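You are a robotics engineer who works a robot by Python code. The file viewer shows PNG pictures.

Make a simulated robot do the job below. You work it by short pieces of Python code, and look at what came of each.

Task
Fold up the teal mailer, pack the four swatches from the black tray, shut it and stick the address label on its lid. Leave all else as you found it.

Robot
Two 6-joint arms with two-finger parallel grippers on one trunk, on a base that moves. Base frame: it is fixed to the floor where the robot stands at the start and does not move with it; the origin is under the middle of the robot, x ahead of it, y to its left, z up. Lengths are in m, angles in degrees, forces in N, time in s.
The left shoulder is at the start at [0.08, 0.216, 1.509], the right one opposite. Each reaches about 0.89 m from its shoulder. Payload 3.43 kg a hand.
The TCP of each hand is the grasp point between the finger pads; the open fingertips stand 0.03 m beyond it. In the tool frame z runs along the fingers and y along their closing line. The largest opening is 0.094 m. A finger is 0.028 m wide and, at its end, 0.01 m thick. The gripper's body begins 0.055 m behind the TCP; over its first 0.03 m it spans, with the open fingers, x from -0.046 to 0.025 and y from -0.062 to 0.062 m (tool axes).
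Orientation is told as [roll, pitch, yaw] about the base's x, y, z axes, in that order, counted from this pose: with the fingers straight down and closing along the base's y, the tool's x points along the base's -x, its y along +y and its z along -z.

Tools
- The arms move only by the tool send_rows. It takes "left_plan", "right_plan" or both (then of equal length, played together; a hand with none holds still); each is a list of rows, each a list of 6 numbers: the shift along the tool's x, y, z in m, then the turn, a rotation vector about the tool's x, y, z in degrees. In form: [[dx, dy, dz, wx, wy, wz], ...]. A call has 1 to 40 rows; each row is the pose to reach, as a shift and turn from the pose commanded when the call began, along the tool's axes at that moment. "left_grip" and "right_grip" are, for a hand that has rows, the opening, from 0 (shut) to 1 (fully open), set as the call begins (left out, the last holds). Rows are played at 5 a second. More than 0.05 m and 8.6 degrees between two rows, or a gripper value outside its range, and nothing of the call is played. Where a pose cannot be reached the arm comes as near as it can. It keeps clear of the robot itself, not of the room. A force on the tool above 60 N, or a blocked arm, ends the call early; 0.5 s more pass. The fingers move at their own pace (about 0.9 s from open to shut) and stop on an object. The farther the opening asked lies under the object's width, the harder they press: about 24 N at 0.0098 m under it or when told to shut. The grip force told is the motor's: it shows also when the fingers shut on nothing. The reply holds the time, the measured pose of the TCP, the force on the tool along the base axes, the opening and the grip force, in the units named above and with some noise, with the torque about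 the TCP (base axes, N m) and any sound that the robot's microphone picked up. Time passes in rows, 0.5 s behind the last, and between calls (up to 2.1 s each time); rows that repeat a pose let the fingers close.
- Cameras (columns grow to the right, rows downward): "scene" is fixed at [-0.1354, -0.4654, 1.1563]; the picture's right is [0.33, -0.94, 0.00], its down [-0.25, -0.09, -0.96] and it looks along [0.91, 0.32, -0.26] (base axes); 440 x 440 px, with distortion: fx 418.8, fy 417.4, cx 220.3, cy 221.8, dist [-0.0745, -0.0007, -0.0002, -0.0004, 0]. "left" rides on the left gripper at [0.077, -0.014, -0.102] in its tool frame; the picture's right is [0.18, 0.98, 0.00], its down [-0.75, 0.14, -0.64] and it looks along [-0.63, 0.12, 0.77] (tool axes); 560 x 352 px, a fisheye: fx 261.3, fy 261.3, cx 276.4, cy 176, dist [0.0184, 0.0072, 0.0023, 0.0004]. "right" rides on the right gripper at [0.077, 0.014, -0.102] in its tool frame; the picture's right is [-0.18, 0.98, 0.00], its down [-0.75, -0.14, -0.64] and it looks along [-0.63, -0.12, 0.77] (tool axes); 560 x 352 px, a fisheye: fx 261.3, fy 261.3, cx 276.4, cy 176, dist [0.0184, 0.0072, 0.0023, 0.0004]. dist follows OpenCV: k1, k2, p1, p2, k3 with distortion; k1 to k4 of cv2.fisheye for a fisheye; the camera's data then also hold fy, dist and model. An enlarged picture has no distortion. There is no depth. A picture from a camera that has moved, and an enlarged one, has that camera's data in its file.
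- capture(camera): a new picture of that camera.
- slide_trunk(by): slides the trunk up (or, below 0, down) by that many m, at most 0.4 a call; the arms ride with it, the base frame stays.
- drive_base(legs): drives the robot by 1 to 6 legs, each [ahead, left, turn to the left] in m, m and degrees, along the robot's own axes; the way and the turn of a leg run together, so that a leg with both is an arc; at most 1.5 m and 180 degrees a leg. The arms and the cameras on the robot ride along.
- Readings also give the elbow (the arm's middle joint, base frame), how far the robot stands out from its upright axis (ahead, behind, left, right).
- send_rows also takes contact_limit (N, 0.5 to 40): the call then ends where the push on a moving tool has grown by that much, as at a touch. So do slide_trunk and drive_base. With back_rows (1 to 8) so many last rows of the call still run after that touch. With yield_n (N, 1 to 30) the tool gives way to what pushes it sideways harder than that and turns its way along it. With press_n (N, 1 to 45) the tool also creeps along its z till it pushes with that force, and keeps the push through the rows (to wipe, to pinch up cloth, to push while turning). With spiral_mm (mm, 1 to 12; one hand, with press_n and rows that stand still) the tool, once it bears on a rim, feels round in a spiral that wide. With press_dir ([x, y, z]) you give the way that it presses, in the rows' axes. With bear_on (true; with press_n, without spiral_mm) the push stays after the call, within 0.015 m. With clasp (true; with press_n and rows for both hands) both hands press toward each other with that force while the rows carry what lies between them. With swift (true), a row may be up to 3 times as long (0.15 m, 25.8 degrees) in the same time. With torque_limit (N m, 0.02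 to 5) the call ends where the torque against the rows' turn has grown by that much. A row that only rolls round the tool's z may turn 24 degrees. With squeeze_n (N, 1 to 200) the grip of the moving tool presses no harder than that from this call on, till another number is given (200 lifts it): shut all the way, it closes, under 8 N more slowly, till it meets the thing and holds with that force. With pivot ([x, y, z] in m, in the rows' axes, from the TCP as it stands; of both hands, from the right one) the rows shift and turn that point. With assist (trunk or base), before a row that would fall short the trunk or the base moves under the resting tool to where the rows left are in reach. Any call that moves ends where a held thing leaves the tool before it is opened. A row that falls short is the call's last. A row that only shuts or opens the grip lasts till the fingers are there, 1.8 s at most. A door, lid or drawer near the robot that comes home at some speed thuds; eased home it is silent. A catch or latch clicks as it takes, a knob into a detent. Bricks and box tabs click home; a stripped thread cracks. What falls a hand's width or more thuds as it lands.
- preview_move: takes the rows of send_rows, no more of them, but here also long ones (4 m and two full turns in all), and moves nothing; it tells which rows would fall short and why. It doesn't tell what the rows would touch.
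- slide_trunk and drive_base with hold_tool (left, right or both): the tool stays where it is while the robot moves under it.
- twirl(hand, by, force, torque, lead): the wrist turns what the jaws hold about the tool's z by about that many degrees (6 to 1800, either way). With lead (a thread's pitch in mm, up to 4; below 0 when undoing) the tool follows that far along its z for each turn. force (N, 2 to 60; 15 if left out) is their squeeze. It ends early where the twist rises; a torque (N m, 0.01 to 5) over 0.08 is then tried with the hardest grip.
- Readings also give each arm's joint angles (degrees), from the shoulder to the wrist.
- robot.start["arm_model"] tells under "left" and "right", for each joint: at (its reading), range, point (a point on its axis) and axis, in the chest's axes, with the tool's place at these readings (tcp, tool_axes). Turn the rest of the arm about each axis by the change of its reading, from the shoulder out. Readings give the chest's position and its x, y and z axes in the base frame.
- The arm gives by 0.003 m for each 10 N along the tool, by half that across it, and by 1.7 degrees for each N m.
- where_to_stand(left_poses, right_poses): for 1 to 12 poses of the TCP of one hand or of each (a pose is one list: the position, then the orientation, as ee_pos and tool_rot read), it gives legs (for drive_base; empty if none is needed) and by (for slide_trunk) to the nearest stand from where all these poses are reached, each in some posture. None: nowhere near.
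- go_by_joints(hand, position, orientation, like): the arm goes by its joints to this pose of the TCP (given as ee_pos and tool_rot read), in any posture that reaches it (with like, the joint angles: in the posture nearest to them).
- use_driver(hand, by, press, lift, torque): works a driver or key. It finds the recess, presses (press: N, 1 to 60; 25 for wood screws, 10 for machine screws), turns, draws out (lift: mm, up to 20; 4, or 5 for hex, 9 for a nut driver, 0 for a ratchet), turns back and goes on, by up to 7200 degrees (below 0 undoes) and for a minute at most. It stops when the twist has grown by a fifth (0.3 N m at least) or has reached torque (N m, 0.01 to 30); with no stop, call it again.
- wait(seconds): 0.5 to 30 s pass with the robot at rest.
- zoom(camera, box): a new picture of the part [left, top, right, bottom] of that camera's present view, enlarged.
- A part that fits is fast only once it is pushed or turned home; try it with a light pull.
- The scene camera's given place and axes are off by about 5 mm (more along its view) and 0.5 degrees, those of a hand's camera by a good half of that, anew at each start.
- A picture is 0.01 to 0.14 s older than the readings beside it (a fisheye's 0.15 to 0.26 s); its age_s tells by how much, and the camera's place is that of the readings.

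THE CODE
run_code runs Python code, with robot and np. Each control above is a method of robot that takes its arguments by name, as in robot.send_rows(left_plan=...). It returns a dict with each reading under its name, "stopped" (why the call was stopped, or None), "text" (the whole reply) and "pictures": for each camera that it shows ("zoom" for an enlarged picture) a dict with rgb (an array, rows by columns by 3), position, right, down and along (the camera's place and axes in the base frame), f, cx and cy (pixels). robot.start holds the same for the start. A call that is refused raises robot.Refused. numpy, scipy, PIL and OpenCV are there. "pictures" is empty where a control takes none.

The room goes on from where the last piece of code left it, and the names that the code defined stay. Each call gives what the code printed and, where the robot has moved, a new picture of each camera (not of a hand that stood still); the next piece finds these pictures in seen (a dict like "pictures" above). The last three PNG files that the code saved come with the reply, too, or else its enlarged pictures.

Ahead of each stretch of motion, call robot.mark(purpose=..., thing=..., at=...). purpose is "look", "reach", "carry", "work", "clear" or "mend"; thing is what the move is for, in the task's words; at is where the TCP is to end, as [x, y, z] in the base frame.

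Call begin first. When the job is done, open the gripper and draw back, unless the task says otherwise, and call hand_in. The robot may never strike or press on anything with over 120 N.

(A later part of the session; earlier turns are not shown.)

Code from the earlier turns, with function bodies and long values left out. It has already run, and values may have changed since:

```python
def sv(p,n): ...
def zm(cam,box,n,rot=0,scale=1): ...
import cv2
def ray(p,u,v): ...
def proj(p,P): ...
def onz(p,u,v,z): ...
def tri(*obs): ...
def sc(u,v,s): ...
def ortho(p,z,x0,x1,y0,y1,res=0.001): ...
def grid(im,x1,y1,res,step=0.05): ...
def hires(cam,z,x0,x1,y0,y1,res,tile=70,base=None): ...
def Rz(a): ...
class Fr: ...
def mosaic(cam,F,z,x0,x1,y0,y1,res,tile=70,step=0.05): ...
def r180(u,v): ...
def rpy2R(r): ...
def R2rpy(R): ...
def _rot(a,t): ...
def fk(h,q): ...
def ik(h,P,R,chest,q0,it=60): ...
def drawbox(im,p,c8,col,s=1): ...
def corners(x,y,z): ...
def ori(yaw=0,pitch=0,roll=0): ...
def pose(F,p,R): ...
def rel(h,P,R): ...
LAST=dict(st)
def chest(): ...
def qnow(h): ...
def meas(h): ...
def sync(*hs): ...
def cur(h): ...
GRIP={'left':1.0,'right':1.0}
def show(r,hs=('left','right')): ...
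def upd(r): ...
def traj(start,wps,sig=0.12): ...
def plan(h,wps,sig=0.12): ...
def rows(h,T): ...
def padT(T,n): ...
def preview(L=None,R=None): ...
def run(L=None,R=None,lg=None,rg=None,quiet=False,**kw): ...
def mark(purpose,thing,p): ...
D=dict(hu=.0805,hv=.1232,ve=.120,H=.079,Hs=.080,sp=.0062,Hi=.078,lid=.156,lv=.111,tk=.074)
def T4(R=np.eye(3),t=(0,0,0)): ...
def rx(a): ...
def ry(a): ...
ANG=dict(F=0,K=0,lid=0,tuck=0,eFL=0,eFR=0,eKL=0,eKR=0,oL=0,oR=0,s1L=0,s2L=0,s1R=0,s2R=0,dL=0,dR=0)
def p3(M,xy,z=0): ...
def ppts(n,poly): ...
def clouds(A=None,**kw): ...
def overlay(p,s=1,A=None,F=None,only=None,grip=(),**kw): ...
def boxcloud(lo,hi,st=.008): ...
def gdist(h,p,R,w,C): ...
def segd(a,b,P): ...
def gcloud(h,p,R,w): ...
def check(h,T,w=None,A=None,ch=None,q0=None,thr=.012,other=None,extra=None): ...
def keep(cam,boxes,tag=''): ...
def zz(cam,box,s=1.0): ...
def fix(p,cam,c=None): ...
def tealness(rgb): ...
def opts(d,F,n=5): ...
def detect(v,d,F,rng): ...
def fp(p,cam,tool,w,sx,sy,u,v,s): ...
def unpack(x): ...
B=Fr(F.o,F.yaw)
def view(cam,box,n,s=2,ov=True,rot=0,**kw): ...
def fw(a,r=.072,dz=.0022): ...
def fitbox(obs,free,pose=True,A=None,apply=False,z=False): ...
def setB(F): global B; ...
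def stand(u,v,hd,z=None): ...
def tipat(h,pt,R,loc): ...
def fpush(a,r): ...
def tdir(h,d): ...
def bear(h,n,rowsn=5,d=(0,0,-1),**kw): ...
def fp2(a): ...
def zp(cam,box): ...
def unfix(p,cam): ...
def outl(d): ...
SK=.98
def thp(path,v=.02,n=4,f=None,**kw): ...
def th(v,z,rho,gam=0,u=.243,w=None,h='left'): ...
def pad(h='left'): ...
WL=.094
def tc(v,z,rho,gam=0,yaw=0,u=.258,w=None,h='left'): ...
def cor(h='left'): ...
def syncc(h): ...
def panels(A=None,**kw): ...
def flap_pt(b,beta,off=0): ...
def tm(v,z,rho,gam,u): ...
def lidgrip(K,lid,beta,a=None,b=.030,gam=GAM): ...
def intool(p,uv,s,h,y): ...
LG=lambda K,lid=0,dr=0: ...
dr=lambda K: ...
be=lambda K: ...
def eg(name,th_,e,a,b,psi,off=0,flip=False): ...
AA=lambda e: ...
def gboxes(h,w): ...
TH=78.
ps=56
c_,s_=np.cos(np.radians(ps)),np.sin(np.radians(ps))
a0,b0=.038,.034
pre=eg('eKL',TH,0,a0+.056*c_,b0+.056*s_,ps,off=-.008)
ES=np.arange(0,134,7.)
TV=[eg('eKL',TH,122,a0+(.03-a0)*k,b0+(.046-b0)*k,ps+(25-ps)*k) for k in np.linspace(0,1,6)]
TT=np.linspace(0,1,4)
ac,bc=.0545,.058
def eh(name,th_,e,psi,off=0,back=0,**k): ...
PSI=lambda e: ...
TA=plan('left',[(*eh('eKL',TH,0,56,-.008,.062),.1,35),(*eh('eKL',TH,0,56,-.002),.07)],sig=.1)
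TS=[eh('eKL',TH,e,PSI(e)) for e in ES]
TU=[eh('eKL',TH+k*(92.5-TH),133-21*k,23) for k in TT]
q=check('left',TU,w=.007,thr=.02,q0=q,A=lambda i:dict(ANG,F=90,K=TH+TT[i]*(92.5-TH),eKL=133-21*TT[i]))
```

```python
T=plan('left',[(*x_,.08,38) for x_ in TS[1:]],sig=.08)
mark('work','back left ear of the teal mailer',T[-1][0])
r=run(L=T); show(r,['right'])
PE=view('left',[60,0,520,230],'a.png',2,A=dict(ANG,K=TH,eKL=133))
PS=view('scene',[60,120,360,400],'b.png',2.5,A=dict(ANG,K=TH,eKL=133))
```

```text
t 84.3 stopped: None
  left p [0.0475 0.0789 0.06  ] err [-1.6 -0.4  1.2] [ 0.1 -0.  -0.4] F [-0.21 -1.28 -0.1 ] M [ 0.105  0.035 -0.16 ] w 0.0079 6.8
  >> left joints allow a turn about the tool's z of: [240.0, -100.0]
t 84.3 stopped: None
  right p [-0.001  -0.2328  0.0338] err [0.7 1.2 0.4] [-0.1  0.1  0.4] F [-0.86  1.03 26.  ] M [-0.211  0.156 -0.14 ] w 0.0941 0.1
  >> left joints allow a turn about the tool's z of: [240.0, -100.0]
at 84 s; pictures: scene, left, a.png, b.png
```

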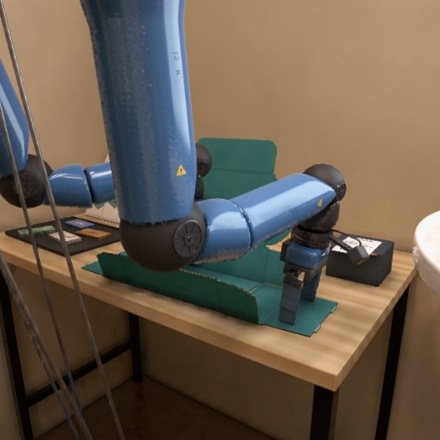

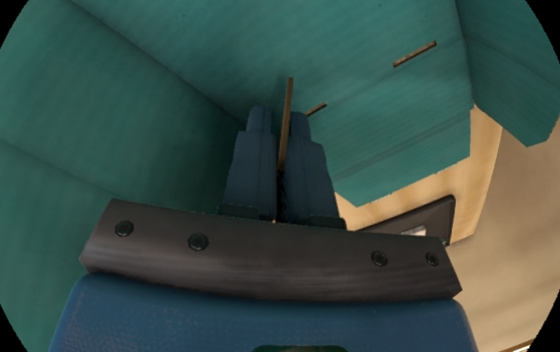

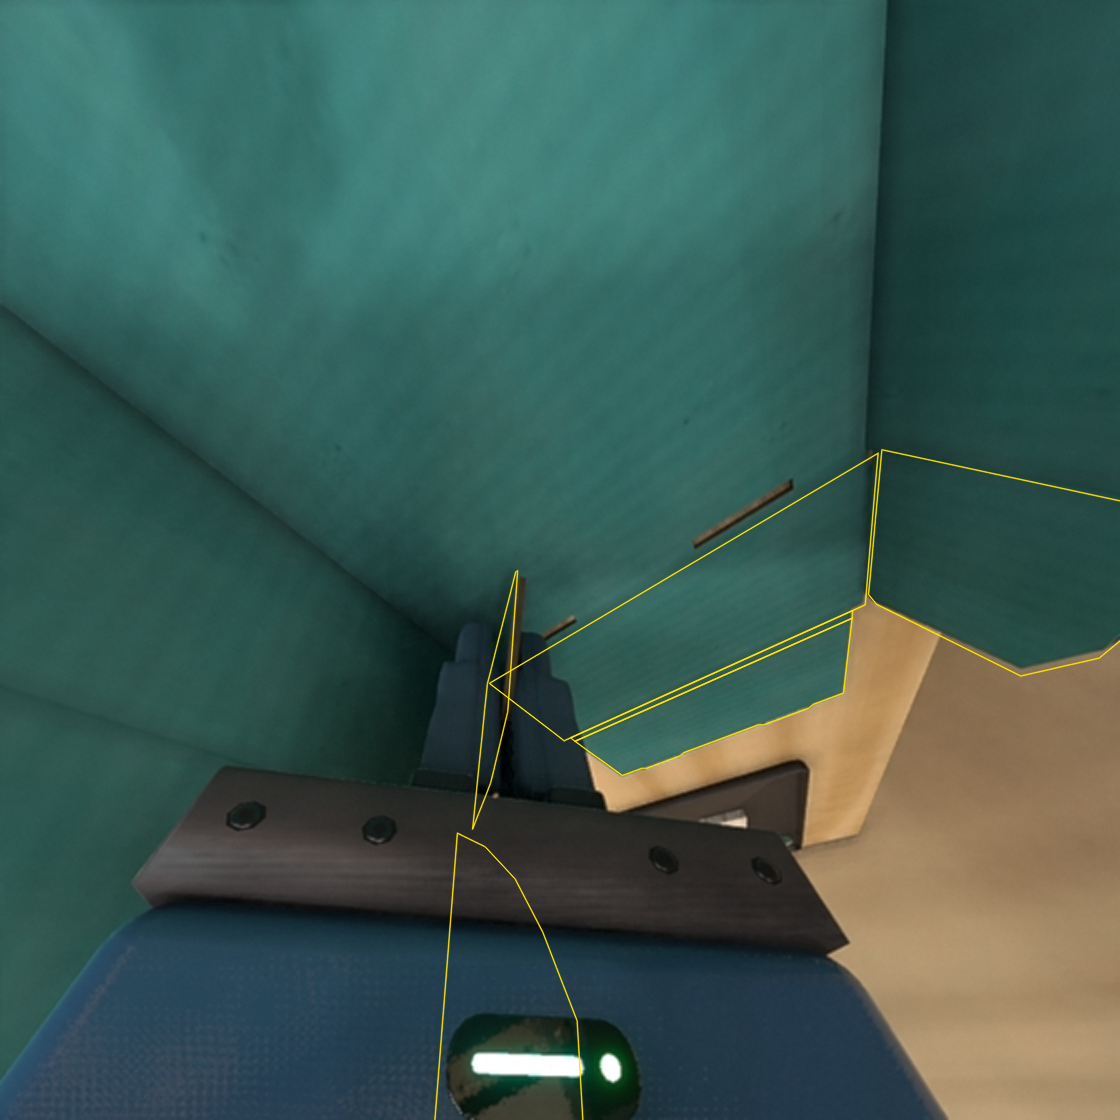

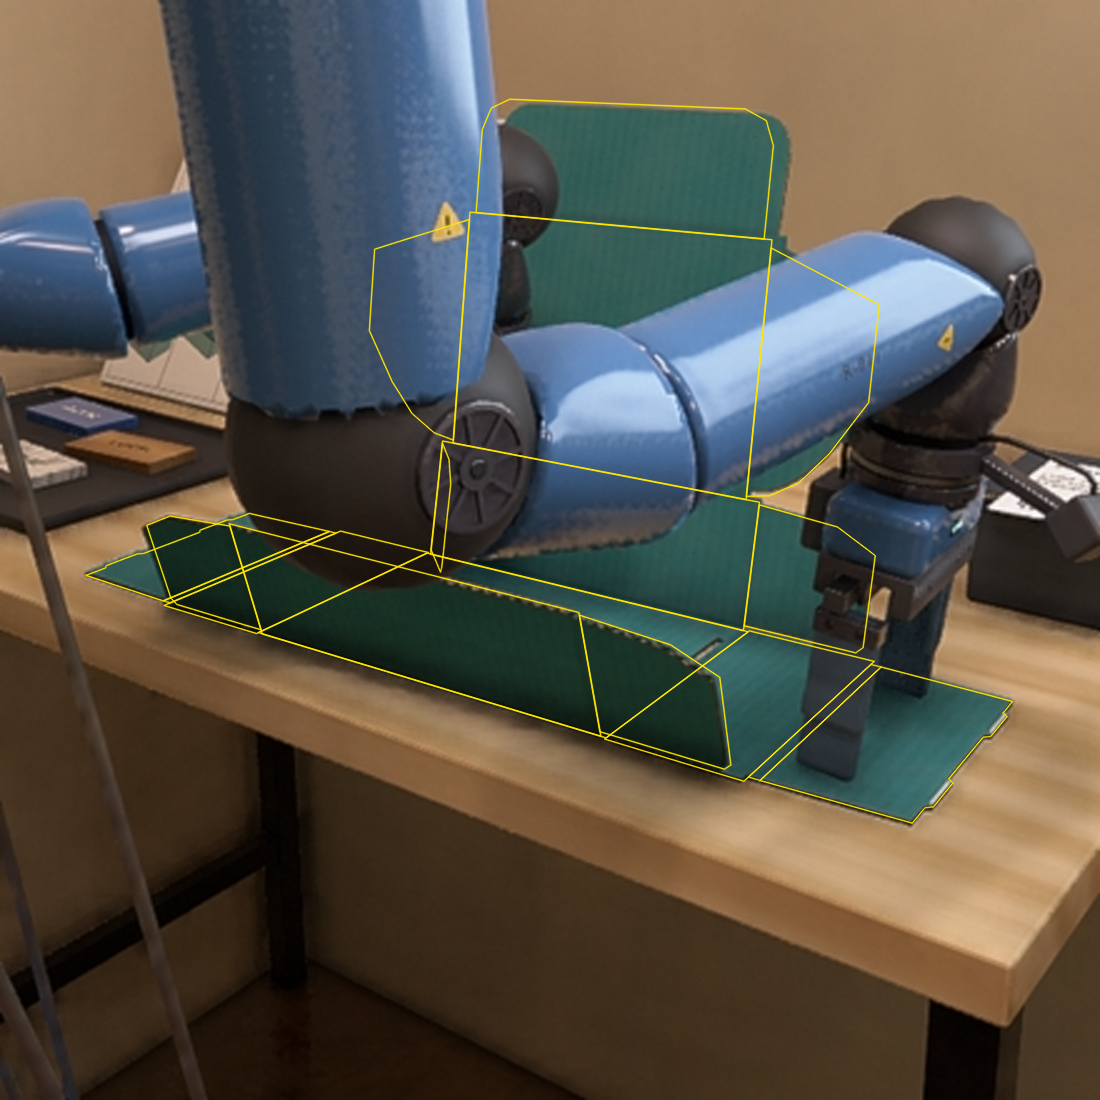

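```python
F1,A1=fitbox([(PS,2.5,'tuck',((D['tk'],0),(D['tk'],.05)),(640,107)),(PS,2.5,'lid',(D['lid'],-D['lv']),(788,243)),(PE,2,'eKL',(.005,.073),(521,578))],['K','eKL'],pose=False,A=dict(ANG,K=75,eKL=131))
def seat(h,name,A):
    p,R=cur(h); return np.linalg.inv(panels(A)[name][0])@T4(R,p)
def held(name,S,**kw): M=panels(ANG,**kw)[name][0]@S; return M[:3,3],M[:3,:3]
sync('left'); SE=seat('left','eKL',A1); print(SE[:3,3])
TU=[held('eKL',SE,K=A1['K']+k*(91-A1['K']),eKL=A1['eKL']+k*(110-A1['eKL'])) for k in np.linspace(.2,1,5)]
check('left',TU[-1:],w=.007,thr=.02,A=dict(ANG,F=90,K=91,eKL=110))
mark('work','back wall of the teal mailer (hold it upright by its ear)',TU[-1][0])
r=run(L=plan('left',[(*x_,.05,25) for x_ in TU],sig=.08),lg=0)
r=bear('left',12)
PE=view('left',[60,0,520,230],'a.png',2,A=dict(ANG,K=92,eKL=110))
PS=view('scene',[60,120,360,400],'b.png',2.5,A=dict(ANG,K=92,eKL=110))
```

```text
shift [0. 0.] yaw 0.0 {'K': np.float64(73.1), 'eKL': np.float64(131.4)} res [ 1.8 -1.4 -0.5 -0.3  1.1]
[ 0.04690887  0.06076356 -0.00212069]
left 1 rows; ik err 0.0000 qmin [-34.  -8. 105. -22. -79.  59.] qmax [-34.  -8. 105. -22. -79.  59.] maxstep 0
   near: eKL/fin-1 0@0, eKL/tip-1 1@0, eKL/tip+1 4@0, F/cam 4@0, eKL/fin+1 5@0, base/tip+1 12@0, base/tip-1 14@0, desk/tip+1 14@0, desk/tip-1 15@0, oL/tip+1 16@0
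t 86.0 stopped: None
  left p [0.0225 0.0969 0.0489] err [ 2.3 -1.8  1.5] [ 0.2 -0.  -0.1] F [ 3.18 -3.46  3.9 ] M [ 0.18   0.063 -0.05 ] w 0.008 6.3
  >> left joints allow a turn about the tool's z of: [230.0, -110.0]
t 87.4 stopped: None
  left p [0.0222 0.0982 0.0457] err [ 2.  -0.5 -1.7] [ 0.3  0.  -0.1] F [ 1.71 -2.88  7.7 ] M [ 0.222  0.104 -0.05 ] w 0.0084 8.3
  >> left joints allow a turn about the tool's z of: [230.0, -110.0]
at 87 s; pictures: scene, left, a.png, b.png
```

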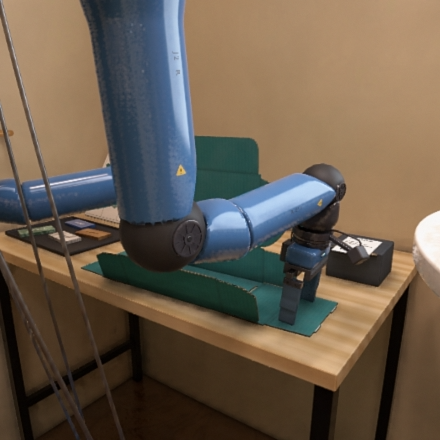

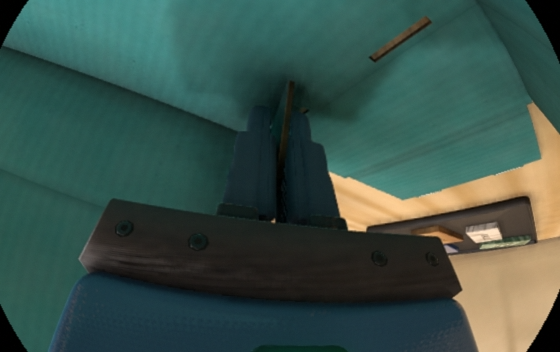

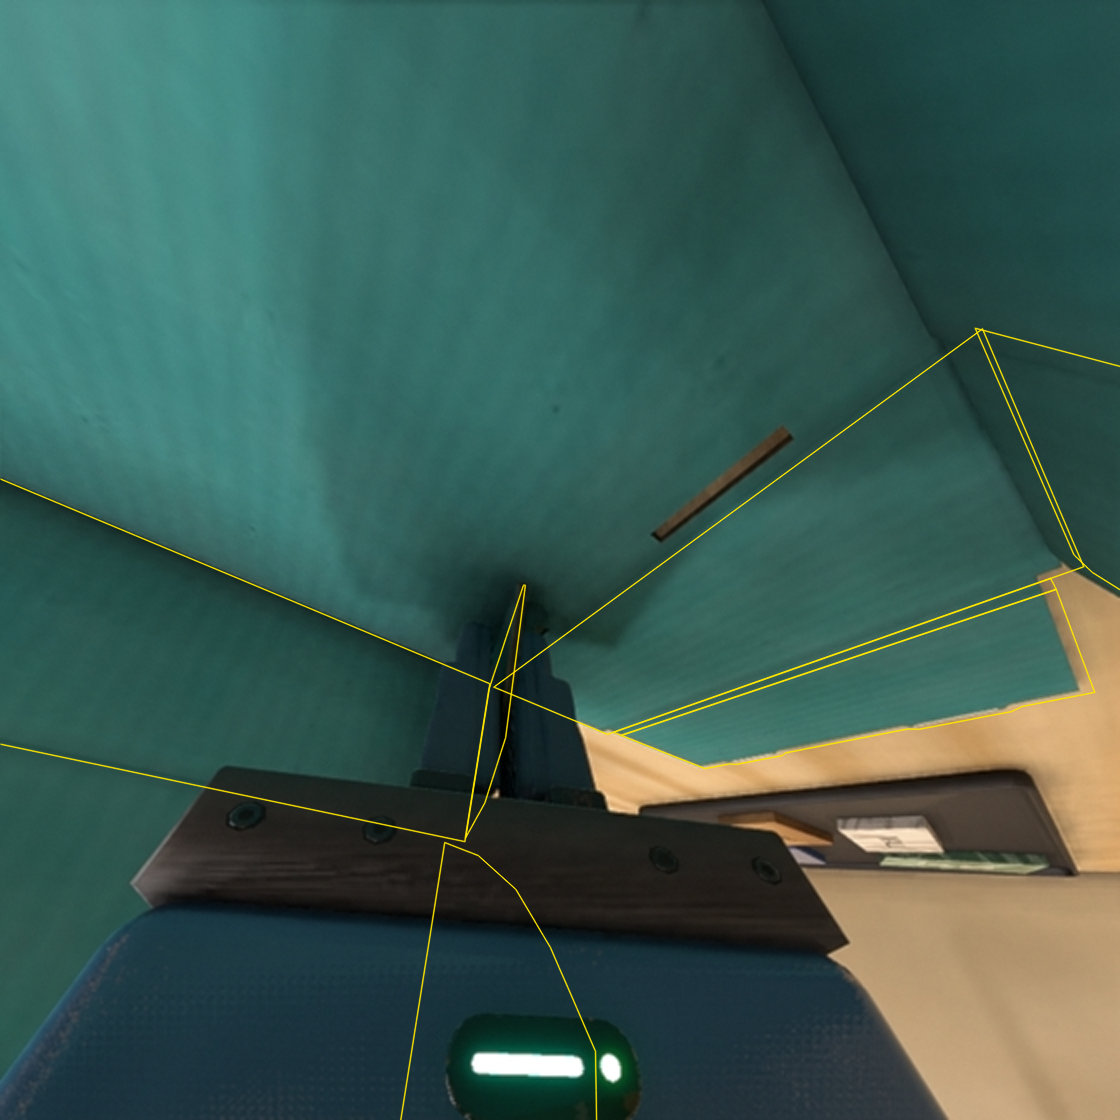

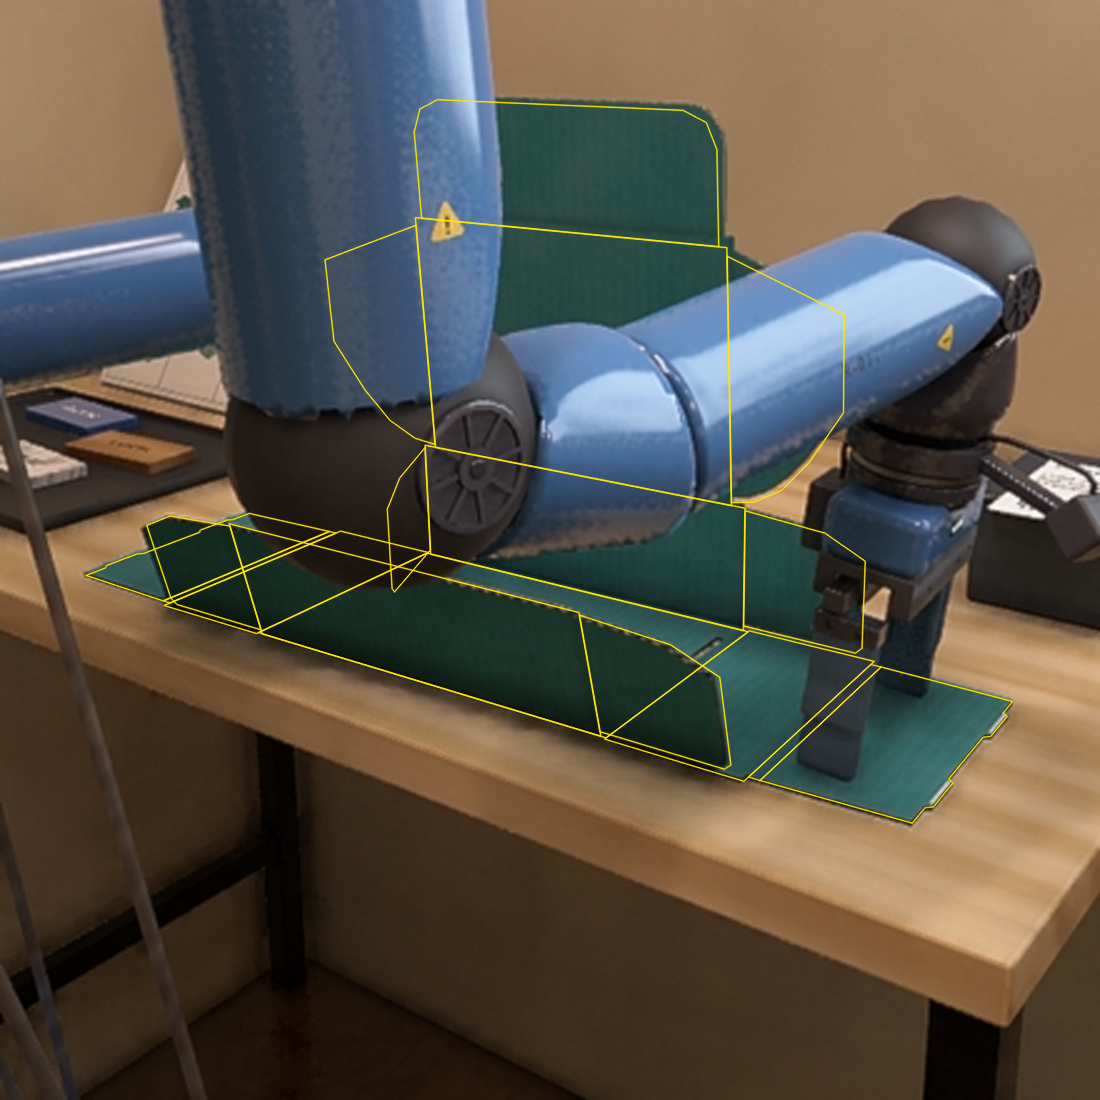

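```python
r=bear('left',10,rowsn=4,lg=0.0,squeeze_n=24); print(r['text'])
```

```text
t 88.3 stopped: None
  left p [0.0227 0.0971 0.0443] err [ 0.5 -1.1 -1.4] [0.1 0.2 0.2] F [ 0.99 -3.77  7.9 ] M [ 0.215  0.133 -0.04 ] w 0.0084 7.3
  >> left joints allow a turn about the tool's z of: [230.0, -110.0]
time_s: 88.3
left_ee_pos: [0.6639, -0.0514, 0.8443]
left_tool_rot: [-3.5, -27.6, 9.5]
left_force: [0.1, -3.9, 7.9]
left_mean force: [0.73, -3.22, 8.13]
left_still pressing with: 10
left_wrist_torque: [0.24, 0.08, -0.04]
left_gripper_width: 0.0084
left_grasp_force: 7.3
left_joint angles: [-34.2, -7.7, 0.0, 104.4, -21.8, -79.3, 58.9]
left_elbow: [0.3621, 0.1862, 1.0254]
right_ee_pos: [0.565, -0.367, 0.8338]
right_tool_rot: [-0.1, -7.4, 78.4]
right_force: [1.0, 1.9, 25.7]
right_mean force: [-0.44, 2.03, 25.64]
right_still pressing with: 25
right_wrist_torque: [-0.11, 0.29, -0.13]
right_gripper_width: 0.0941
right_grasp_force: 0.0
right_joint angles: [12.0, -2.1, 0.0, 100.8, 7.3, -100.7, -104.5]
right_elbow: [0.2775, -0.247, 1.0254]
left joints allow a turn about the tool's z of: [230.0, -110.0]
trunk travel left (down, up): [-0.72, 0.12]
robot x, y, heading: [0.2347, -0.0079, -15.6]
stands out: [0.475, 0.411, 0.329, 0.378]
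chest position: [0.2333, -0.0047, 1.3883]
chest axes: [[0.9644, -0.2646, 0.0024], [0.2646, 0.9644, -0.0008], [-0.0021, 0.0014, 1.0]]
at 88 s; pictures: scene
```

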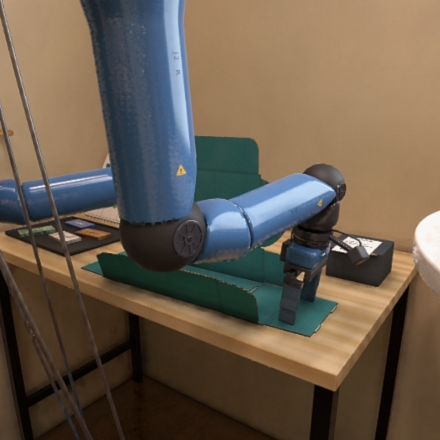

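```python
syncc('left'); p,R=cur('left')
mark('mend','back left ear of the teal mailer (firmer grip)',p)
r=run(L=[(p+[0,0,.002],R)],lg=.085)
r=run(L=[cur('left')]*2,lg=0.0,squeeze_n=200)
```

```text
t 88.7 stopped: None
  left p [0.0227 0.0972 0.0442] err [-0.3 -0.6  0. ] [ 0.4  0.2 -0.1] F [ 3.28 -1.69  5.2 ] M [ 0.216 -0.    -0.07 ] w 0.0081 7.0
  >> left joints allow a turn about the tool's z of: [230.0, -110.0]
t 94.1 stopped: None
  left p [0.0224 0.0975 0.0442] err [-0.6 -0.3  0. ] [ 0.4  0.2 -0.1] F [ 2.69 -1.83  4.9 ] M [ 0.2    0.109 -0.08 ] w 0.0081 6.9
  >> left joints allow a turn about the tool's z of: [230.0, -110.0]
at 94 s; pictures: scene
```

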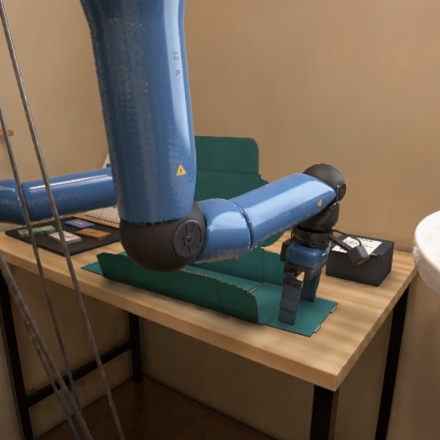

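```python
r=run(L=[cur('left')],lg=.135,quiet=True); print(LAST['left_gripper_width'],LAST['time_s'])
r=run(L=[cur('left')],lg=0.0)
PS=view('scene',[60,120,360,400],'b.png',2.5,A=dict(ANG,K=92,eKL=110))
```

```text
0.012 95.9
t 96.5 stopped: None
  left p [0.022  0.0996 0.0429] err [-1.   1.8 -1.3] [ 0.7  0.  -0.4] F [-0.12  2.23  0.5 ] M [0.197 0.077 0.05 ] w 0.007 23.8
  >> left joints allow a turn about the tool's z of: [230.0, -110.0]
at 97 s; pictures: scene, b.png
```

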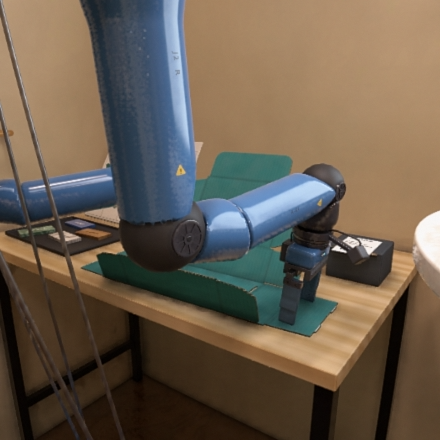

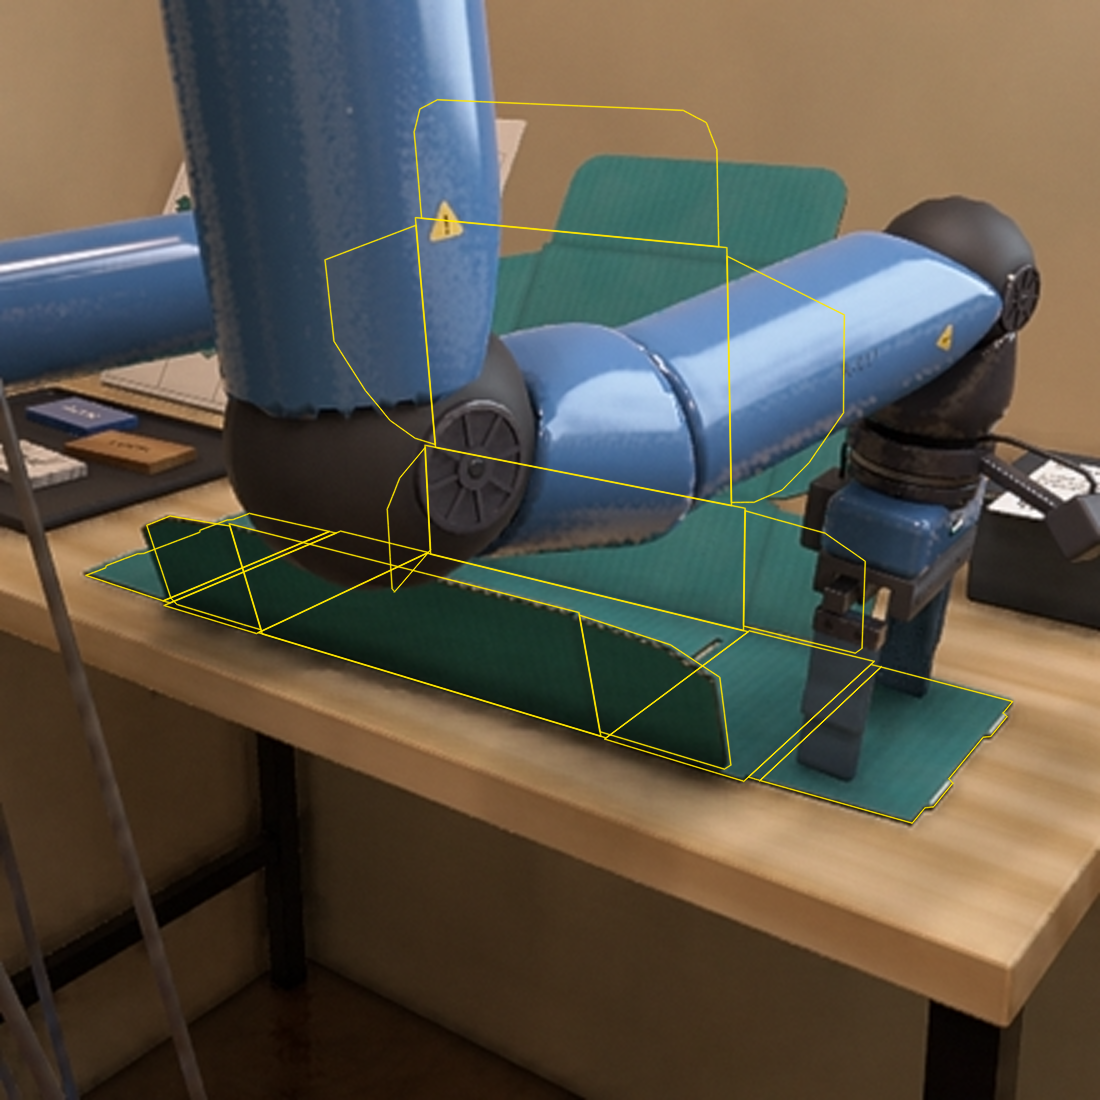

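```python
import inspect
print(ac,bc,WL,GRIP)
P1=view('scene',[0,0,440,440],'a.png',2,A=dict(ANG,K=57,eKL=110))
pl=fix(robot.capture(camera='left')['pictures']['left'],'left'); sv(cv2.resize(pl['rgb'],None,fx=2,fy=2,interpolation=cv2.INTER_CUBIC),'b.png')
pr=fix(robot.capture(camera='right')['pictures']['right'],'right'); sv(cv2.resize(pr['rgb'],None,fx=2,fy=2,interpolation=cv2.INTER_CUBIC),'c.png')
print(meas('left'),meas('right'))
```

```text
0.0545 0.058 0.094 {'left': 0.0, 'right': 1.0}
(array([ 0.6638, -0.0488,  0.8429]), array([[-0.87288501, -0.13039159,  0.4701806 ],
       [-0.1382514 ,  0.99023446,  0.01795196],
       [-0.46792981, -0.04933313, -0.88238763]])) (array([ 0.565 , -0.3669,  0.8338]), array([[-0.19779586, -0.97996682,  0.0232771 ],
       [-0.97219771,  0.19915327,  0.12316491],
       [-0.12533323,  0.00173157, -0.99211319]]))
at 97 s; pictures: a.png, b.png, c.png
```

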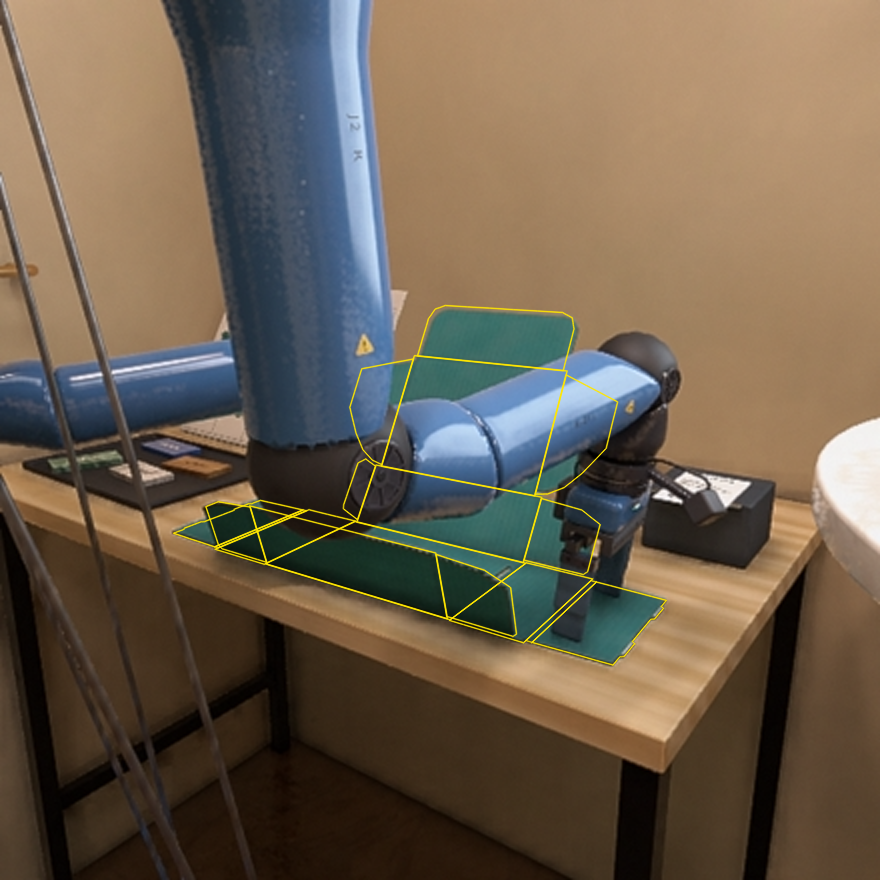

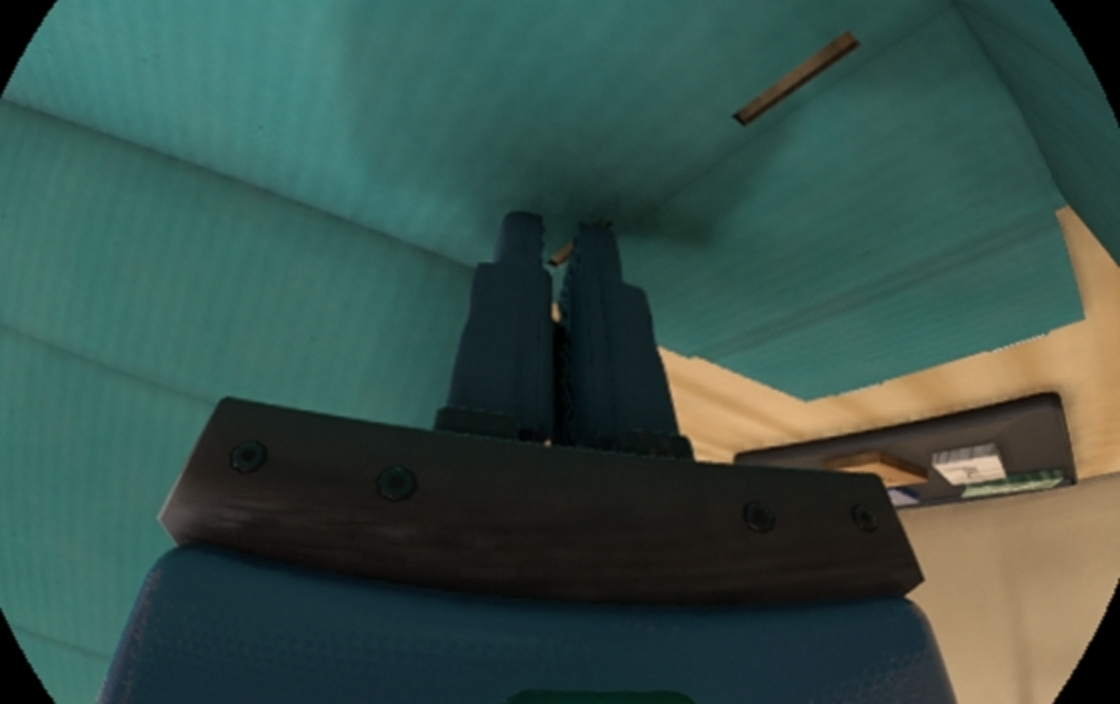

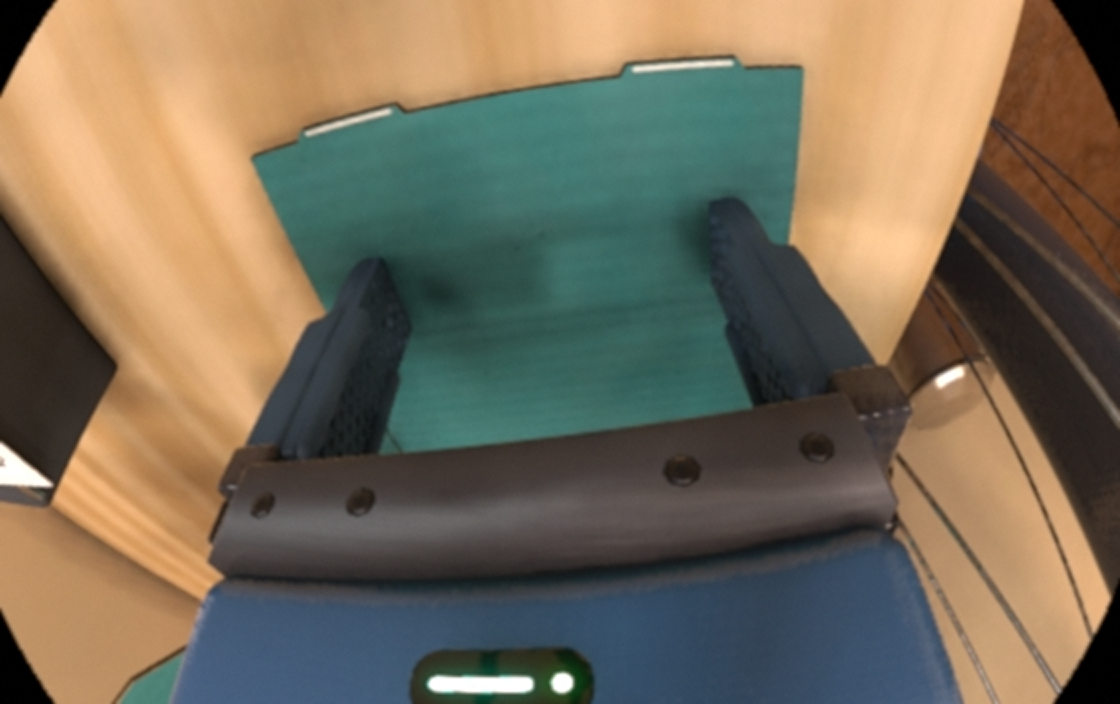

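```python
P1=view('scene',[170,130,330,290],'a.png',2,A=dict(ANG,K=56,eKL=110))
P2=view('left',[200,60,360,240],'b.png',2,A=dict(ANG,K=56,eKL=105),grip=('left',),only=['eKL','K','base'])
sv(overlay(pl,2,A=dict(ANG,K=56,eKL=105),grip=('left',)),'c.png')
print(gboxes('left',.007)); print(SK)
```

```text
[('tip+1', [-0.0135, 0.0135], [0.0035, 0.0135], [0.004, 0.03]), ('fin+1', [-0.014, 0.014], [0.0035, 0.0195], [-0.055, 0.004]), ('tip-1', [-0.0135, 0.0135], [-0.0135, -0.0035], [0.004, 0.03]), ('fin-1', [-0.014, 0.014], [-0.0195, -0.0035], [-0.055, 0.004]), ('body', [-0.024, 0.025], [-0.052, 0.052], [-0.085, -0.055]), ('boss', [-0.046, 0], [-0.022, 0.022], [-0.112, -0.055]), ('body2', [-0.025, 0.025], [-0.05, 0.05], [-0.11, -0.085]), ('wrist', [-0.038, 0.038], [-0.038, 0.038], [-0.245, -0.11]), ('cam', [0.058, 0.105], [-0.034, 0.006], [-0.13, -0.085])]
0.98
at 97 s; pictures: a.png, b.png, c.png
```

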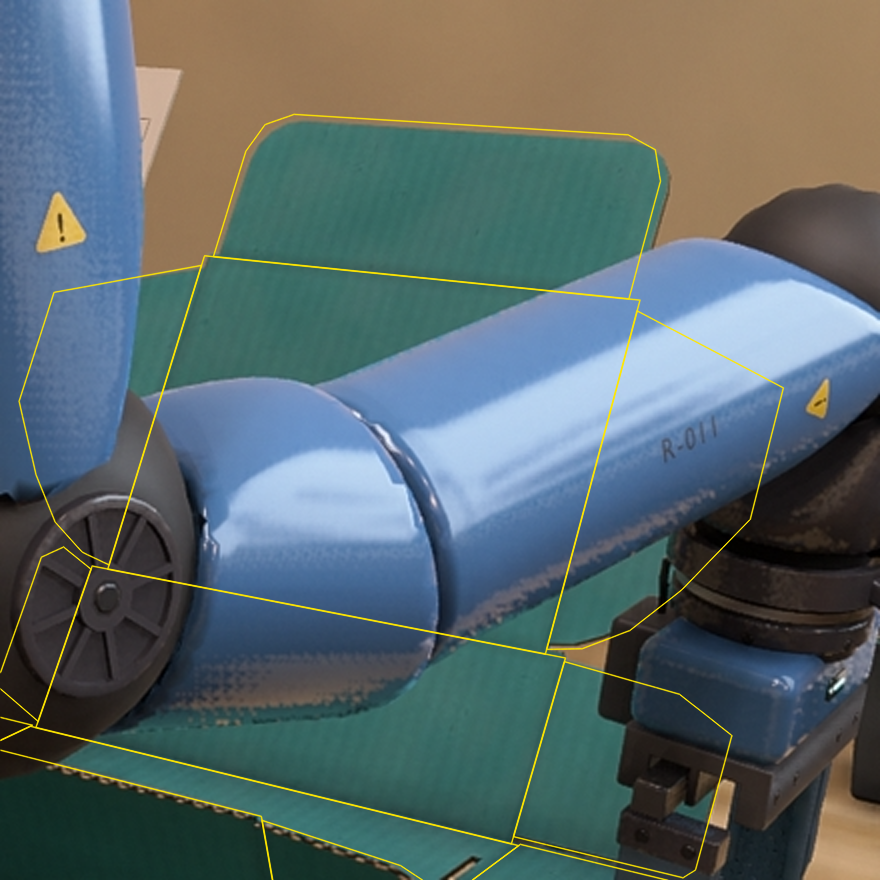

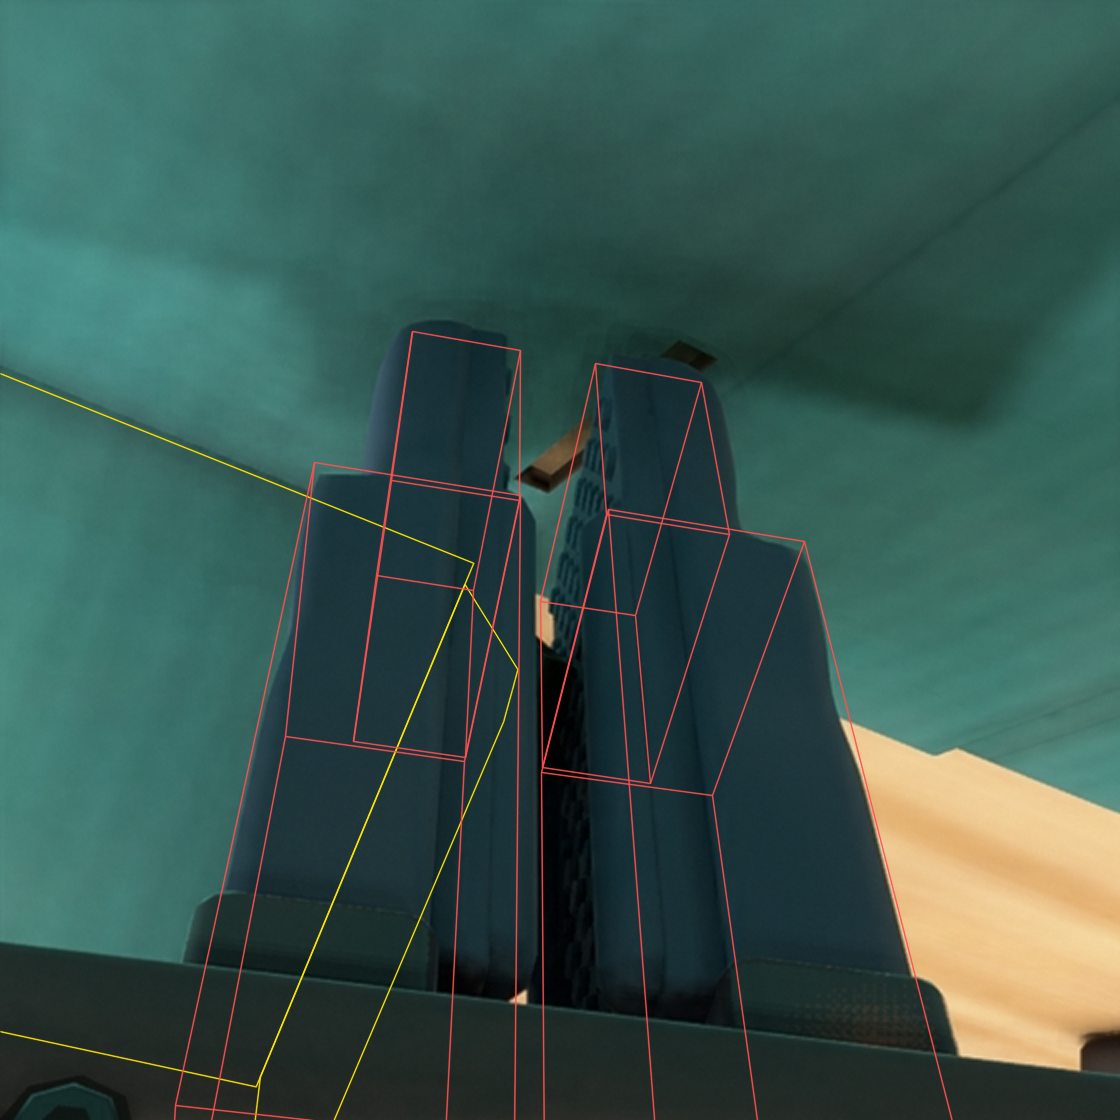

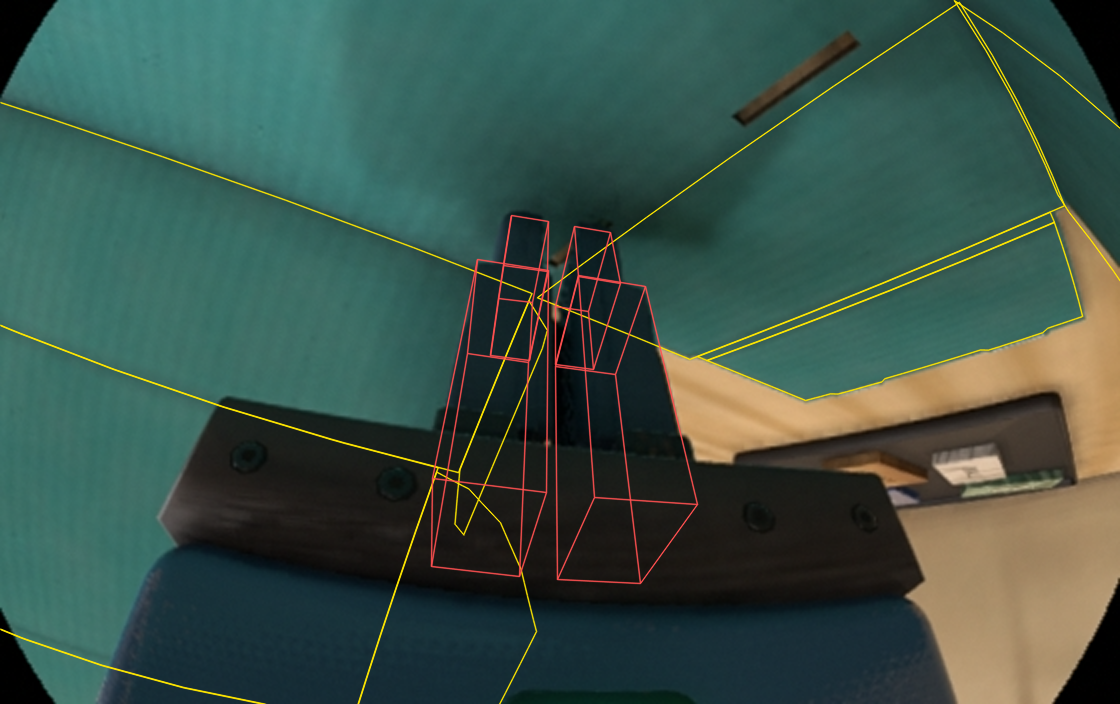

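```python
t=D['tk'];k=D['lv']-.005
obs=[(P1,2,'tuck',((t,-.05),(t,.05)),(450,130)),(P1,2,'tuck',((t,-.05),(t,.05)),(600,140)),(P1,2,'tuck',((t,-.05),(t,.05)),(320,122)),
     (P1,2,'lid',((D['lid'],-.05),(D['lid'],.05)),(400,277)),(P1,2,'tuck',((0,k),(t,k)),(234,205)),(P1,2,'tuck',((0,-k),(t,-k)),(662,220)),
     (pl,2,'K',((D['H'],-.05),(D['H'],.05)),(100,361))]
F_,A_=fitbox(obs,['K','lid'],pose=False,A=dict(ANG,K=55))
F_,A_=fitbox(obs,['K'],pose=False,A=dict(ANG,K=55))
P,R=meas('left');p=B.l(P);Rl=B.R.T@R
for e in (90,95,100,105,110):
    M=panels(A_,eKL=e)['eKL'][0]; S=np.linalg.inv(M)@T4(Rl,p)
    print(e,'TCP in ear',S[:3,3].round(4),'z',S[:3,2].round(2),'y',S[:3,1].round(2), 'finger mid',(S@[0,0,-.03,1])[:3].round(4), (S@[-.014,0,-.03,1])[:3].round(4))
```

```text
shift [0. 0.] yaw 0.0 {'K': np.float64(54.9), 'lid': np.float64(2.9)} res [ 0.2 -0.1  0.1  1.1 -1.   2.5 -0.4]
shift [0. 0.] yaw 0.0 {'K': np.float64(54.7)} res [ 0.2 -0.1  0.1  1.2 -1.   2.5 -0.2]
90 TCP in ear [0.001  0.0703 0.0179] z [-0.46 -0.88 -0.13] y [-0.25  0.26 -0.93] finger mid [0.0147 0.0967 0.0217] [0.0267 0.0912 0.017 ]
95 TCP in ear [0.001  0.0716 0.0117] z [-0.46 -0.89 -0.05] y [-0.25  0.18 -0.95] finger mid [0.0147 0.0983 0.0132] [0.0267 0.0923 0.009 ]
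100 TCP in ear [0.001  0.0724 0.0055] z [-0.46 -0.89  0.03] y [-0.25  0.09 -0.96] finger mid [0.0147 0.099  0.0046] [0.0267 0.0927 0.0009]
105 TCP in ear [ 0.001   0.0726 -0.0009] z [-0.46 -0.88  0.11] y [-0.25  0.01 -0.97] finger mid [ 0.0147  0.0991 -0.0041] [ 0.0267  0.0925 -0.0072]
110 TCP in ear [ 0.001   0.0722 -0.0072] z [-0.46 -0.87  0.18] y [-0.25 -0.07 -0.97] finger mid [ 0.0147  0.0983 -0.0127] [ 0.0267  0.0915 -0.0152]
at 97 s; pictures: none, as the robot has not moved
```

```python
ANG.update(K=54.7,lid=3.,eKL=102)
print(cur('left')[0], B.l(meas('left')[0]))
sync('left')
psi=20
g1=eg('eKL',53,86,.004,.046,46); g2=eh('eKL',51,80,psi)
T=[cur('left')]*2+plan('left',[(*g1,.06,35),(*g2,.06,35)],sig=.15)
oth=('right',*cur('right'),.094)
q=check('left',T,w=.033,A=lambda i:dict(ANG,K=np.interp(i,[2,8],[54.7,51]),eKL=np.interp(i,[1,3,8],[102,88,78])),other=oth)
S=np.linalg.inv(panels(ANG,K=51,eKL=80)['eKL'][0])@T4(g2[1],g2[0])
ks=np.linspace(0,1,12)
AA=[dict(ANG,K=51+40.5*s,eKL=80+30*s) for s in ks]
T2=[held('eKL',S,K=a['K'],eKL=a['eKL']) for a in AA]
q=check('left',T2,w=.007,A=lambda i:AA[i],q0=q,other=oth,thr=.025)
print(T2[-1][0],q)
print(robot.start['arm_model']['left'])
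```

```text
[0.02301978 0.09777476 0.04421549] [0.02200106 0.09958718 0.04292982]
left 13 rows; ik err 0.0081 qmin [ -34.   -8.   80.  -22. -115.    8.] qmax [-12.  18. 106.   9. -79.  58.] maxstep 9.0
   near: F/cam -5@0, eKL/fin+1 0@3, eKL/tip+1 1@3, oL/tip+1 8@0, base/tip+1 8@0, desk/tip+1 9@0, base/tip-1 10@0, desk/tip-1 11@0
left 12 rows; ik err 0.0081 qmin [ -31.   -4.   80.  -17. -115.    8.] qmax [-12.  18. 104.   9. -86.  53.] maxstep 5.0
   near: eKL/fin-1 3@10, eKL/tip-1 3@9, eKL/fin+1 4@6, eKL/tip+1 4@6, F/cam 15@11, base/tip+1 15@11, base/tip-1 16@11, desk/tip+1 17@11, desk/tip-1 17@11, dL/boss 19@0, oL/tip+1 19@11, lid/boss 20@11
[0.02466008 0.09827439 0.04989984] [-31.39589848  -4.49805414 103.90736333 -16.78723865 -86.05698971
  52.72532255]
{'at': [-29.11, 25.85, 0.0, 89.07, 0.0, -114.92, 29.12], 'range': [[-107.0, 107.0], [-66.0, 124.0], [0.0, 0.0], [2.0, 147.0], [-164.0, 164.0], [-115.0, 115.0], [-172.0, 172.0]], 'point': [[0.0797, 0.2157, 0.1021], [0.0797, 0.2157, 0.0002], [0.1212, 0.1927, -0.0976], [0.2469, 0.1226, -0.3098], [0.3411, 0.0702, -0.3005], [0.5122, -0.0251, -0.2095], [0.5122, -0.0251, -0.2795]], 'axis': [[-0.0002, 0.0001, 1.0], [-0.4865, -0.8737, 0.0], [0.0, 0.0, 0.0], [-0.4865, -0.8737, 0.0], [-0.7922, 0.4412, -0.4215], [-0.4865, -0.8737, -0.0001], [-0.0002, 0.0, 1.0]], 'slides': [False, False, False, False, False, False, False], 'tcp': [0.5122, -0.0251, -0.4145], 'tool_axes': [[-1.0, -0.0001, -0.0002], [-0.0001, 1.0, 0.0], [0.0002, 0.0, -1.0]]}
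at 97 s; pictures: none, as the robot has not moved
```

```python
for psi,back in ((23,0),(25,0),(25,.004),(27,.003)):
    print('psi',psi,back)
    g2=eh('eKL',52,80,psi,back=back)
    T=[cur('left')]*2+plan('left',[(*g1,.06,35),(*g2,.06,35)],sig=.15)
    q=check('left',T,w=.033,A=lambda i:dict(ANG,K=np.interp(i,[2,8],[54.7,52]),eKL=np.interp(i,[1,3,8],[102,88,78])),other=oth)
    S=np.linalg.inv(panels(ANG,K=52,eKL=80)['eKL'][0])@T4(g2[1],g2[0])
    AA=[dict(ANG,K=52+39.5*s,eKL=80+30*s) for s in ks]
    T2=[held('eKL',S,K=a['K'],eKL=a['eKL']) for a in AA]
    q=check('left',T2,w=.007,A=lambda i:AA[i],q0=q,other=oth,thr=.02)
```

```text
psi 23 0
left 13 rows; ik err 0.0000 qmin [ -34.   -8.   84.  -22. -114.    8.] qmax [-12.  16. 106.   8. -79.  58.] maxstep 9.0
   near: F/cam -5@0, eKL/fin+1 0@3, eKL/tip+1 1@3, oL/tip+1 8@0, base/tip+1 8@0, desk/tip+1 9@0, base/tip-1 10@0, desk/tip-1 11@0
left 12 rows; ik err 0.0000 qmin [ -33.   -5.   84.  -20. -114.    8.] qmax [-12.  16. 104.   8. -84.  54.] maxstep 6.0
   near: eKL/fin-1 3@10, eKL/tip-1 3@3, eKL/fin+1 3@5, eKL/tip+1 3@5, F/cam 8@11, base/tip+1 15@11, base/tip-1 16@11, desk/tip+1 17@11, desk/tip-1 17@11, oL/tip+1 18@11
psi 25 0
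left 12 rows; ik err 0.0000 qmin [ -34.   -8.   86.  -22. -113.    8.] qmax [-13.  15. 106.   8. -79.  58.] maxstep 9.0
   near: F/cam -5@0, eKL/fin+1 0@3, eKL/tip+1 1@3, oL/tip+1 8@0, base/tip+1 8@0, desk/tip+1 9@0, base/tip-1 10@0, desk/tip-1 11@0
left 12 rows; ik err 0.0000 qmin [ -34.   -6.   86.  -21. -113.    8.] qmax [-13.  15. 105.   8. -83.  56.] maxstep 6.0
   near: eKL/fin+1 3@0, eKL/tip+1 3@0, eKL/fin-1 4@4, eKL/tip-1 4@4, F/cam 4@11, base/tip+1 16@11, base/tip-1 16@11, desk/tip+1 17@11, desk/tip-1 17@11, oL/tip+1 18@11
psi 25 0.004
left 12 rows; ik err 0.0000 qmin [ -34.   -8.   87.  -22. -113.    8.] qmax [-12.  15. 106.   8. -79.  58.] maxstep 9.0
   near: F/cam -5@0, eKL/fin+1 0@3, eKL/tip+1 1@3, oL/tip+1 8@0, base/tip+1 8@0, desk/tip+1 9@0, base/tip-1 10@0, desk/tip-1 11@0
left 12 rows; ik err 0.0000 qmin [ -34.   -6.   87.  -22. -113.    8.] qmax [-12.  15. 105.   8. -83.  56.] maxstep 6.0
   near: eKL/fin+1 3@0, eKL/tip+1 3@0, eKL/fin-1 3@10, eKL/tip-1 3@9, F/cam 7@11, base/tip+1 19@11, base/tip-1 19@11
psi 27 0.003
left 12 rows; ik err 0.0000 qmin [ -34.   -8.   88.  -22. -112.    8.] qmax [-13.  14. 106.   8. -79.  58.] maxstep 9.0
   near: F/cam -5@0, eKL/fin+1 0@3, eKL/tip+1 1@3, oL/tip+1 8@0, base/tip+1 8@0, desk/tip+1 9@0, base/tip-1 10@0, desk/tip-1 11@0
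left 12 rows; ik err 0.0000 qmin [ -35.   -7.   88.  -23. -112.    8.] qmax [-13.  14. 105.   8. -82.  57.] maxstep 6.0
   near: F/cam 2@11, eKL/fin+1 3@0, eKL/tip+1 3@7, eKL/tip-1 3@6, eKL/fin-1 3@6, base/tip+1 18@11, base/tip-1 19@11, desk/tip+1 20@11
at 97 s; pictures: none, as the robot has not moved
```

```python
psi=23
g2=eh('eKL',52,80,psi,back=.001)
T=[cur('left')]*1+plan('left',[(*g1,.06,35),(*g2,.06,35)],sig=.15)
mark('mend','back-left ear of the mailer',g2[0])
r=run(L=T,lg=.35)
P1=view('scene',[170,130,330,290],'a.png',2,A=dict(ANG,K=52,eKL=80))
P2=view('left',[180,40,380,260],'b.png',1.5,A=dict(ANG,K=52,eKL=80),grip=('left',),only=['eKL','K','base'])
```

```text
t 99.8 stopped: None
  left p [0.0654 0.1274 0.0748] err [-1.   0.1 -0.9] [-1.  -0.3  0.4] F [ 0.7  -0.35 -0.2 ] M [0.015 0.024 0.04 ] w 0.0328 0.2
  >> left joints allow a turn about the tool's z of: [180.0, -160.0]
at 100 s; pictures: scene, left, a.png, b.png
```

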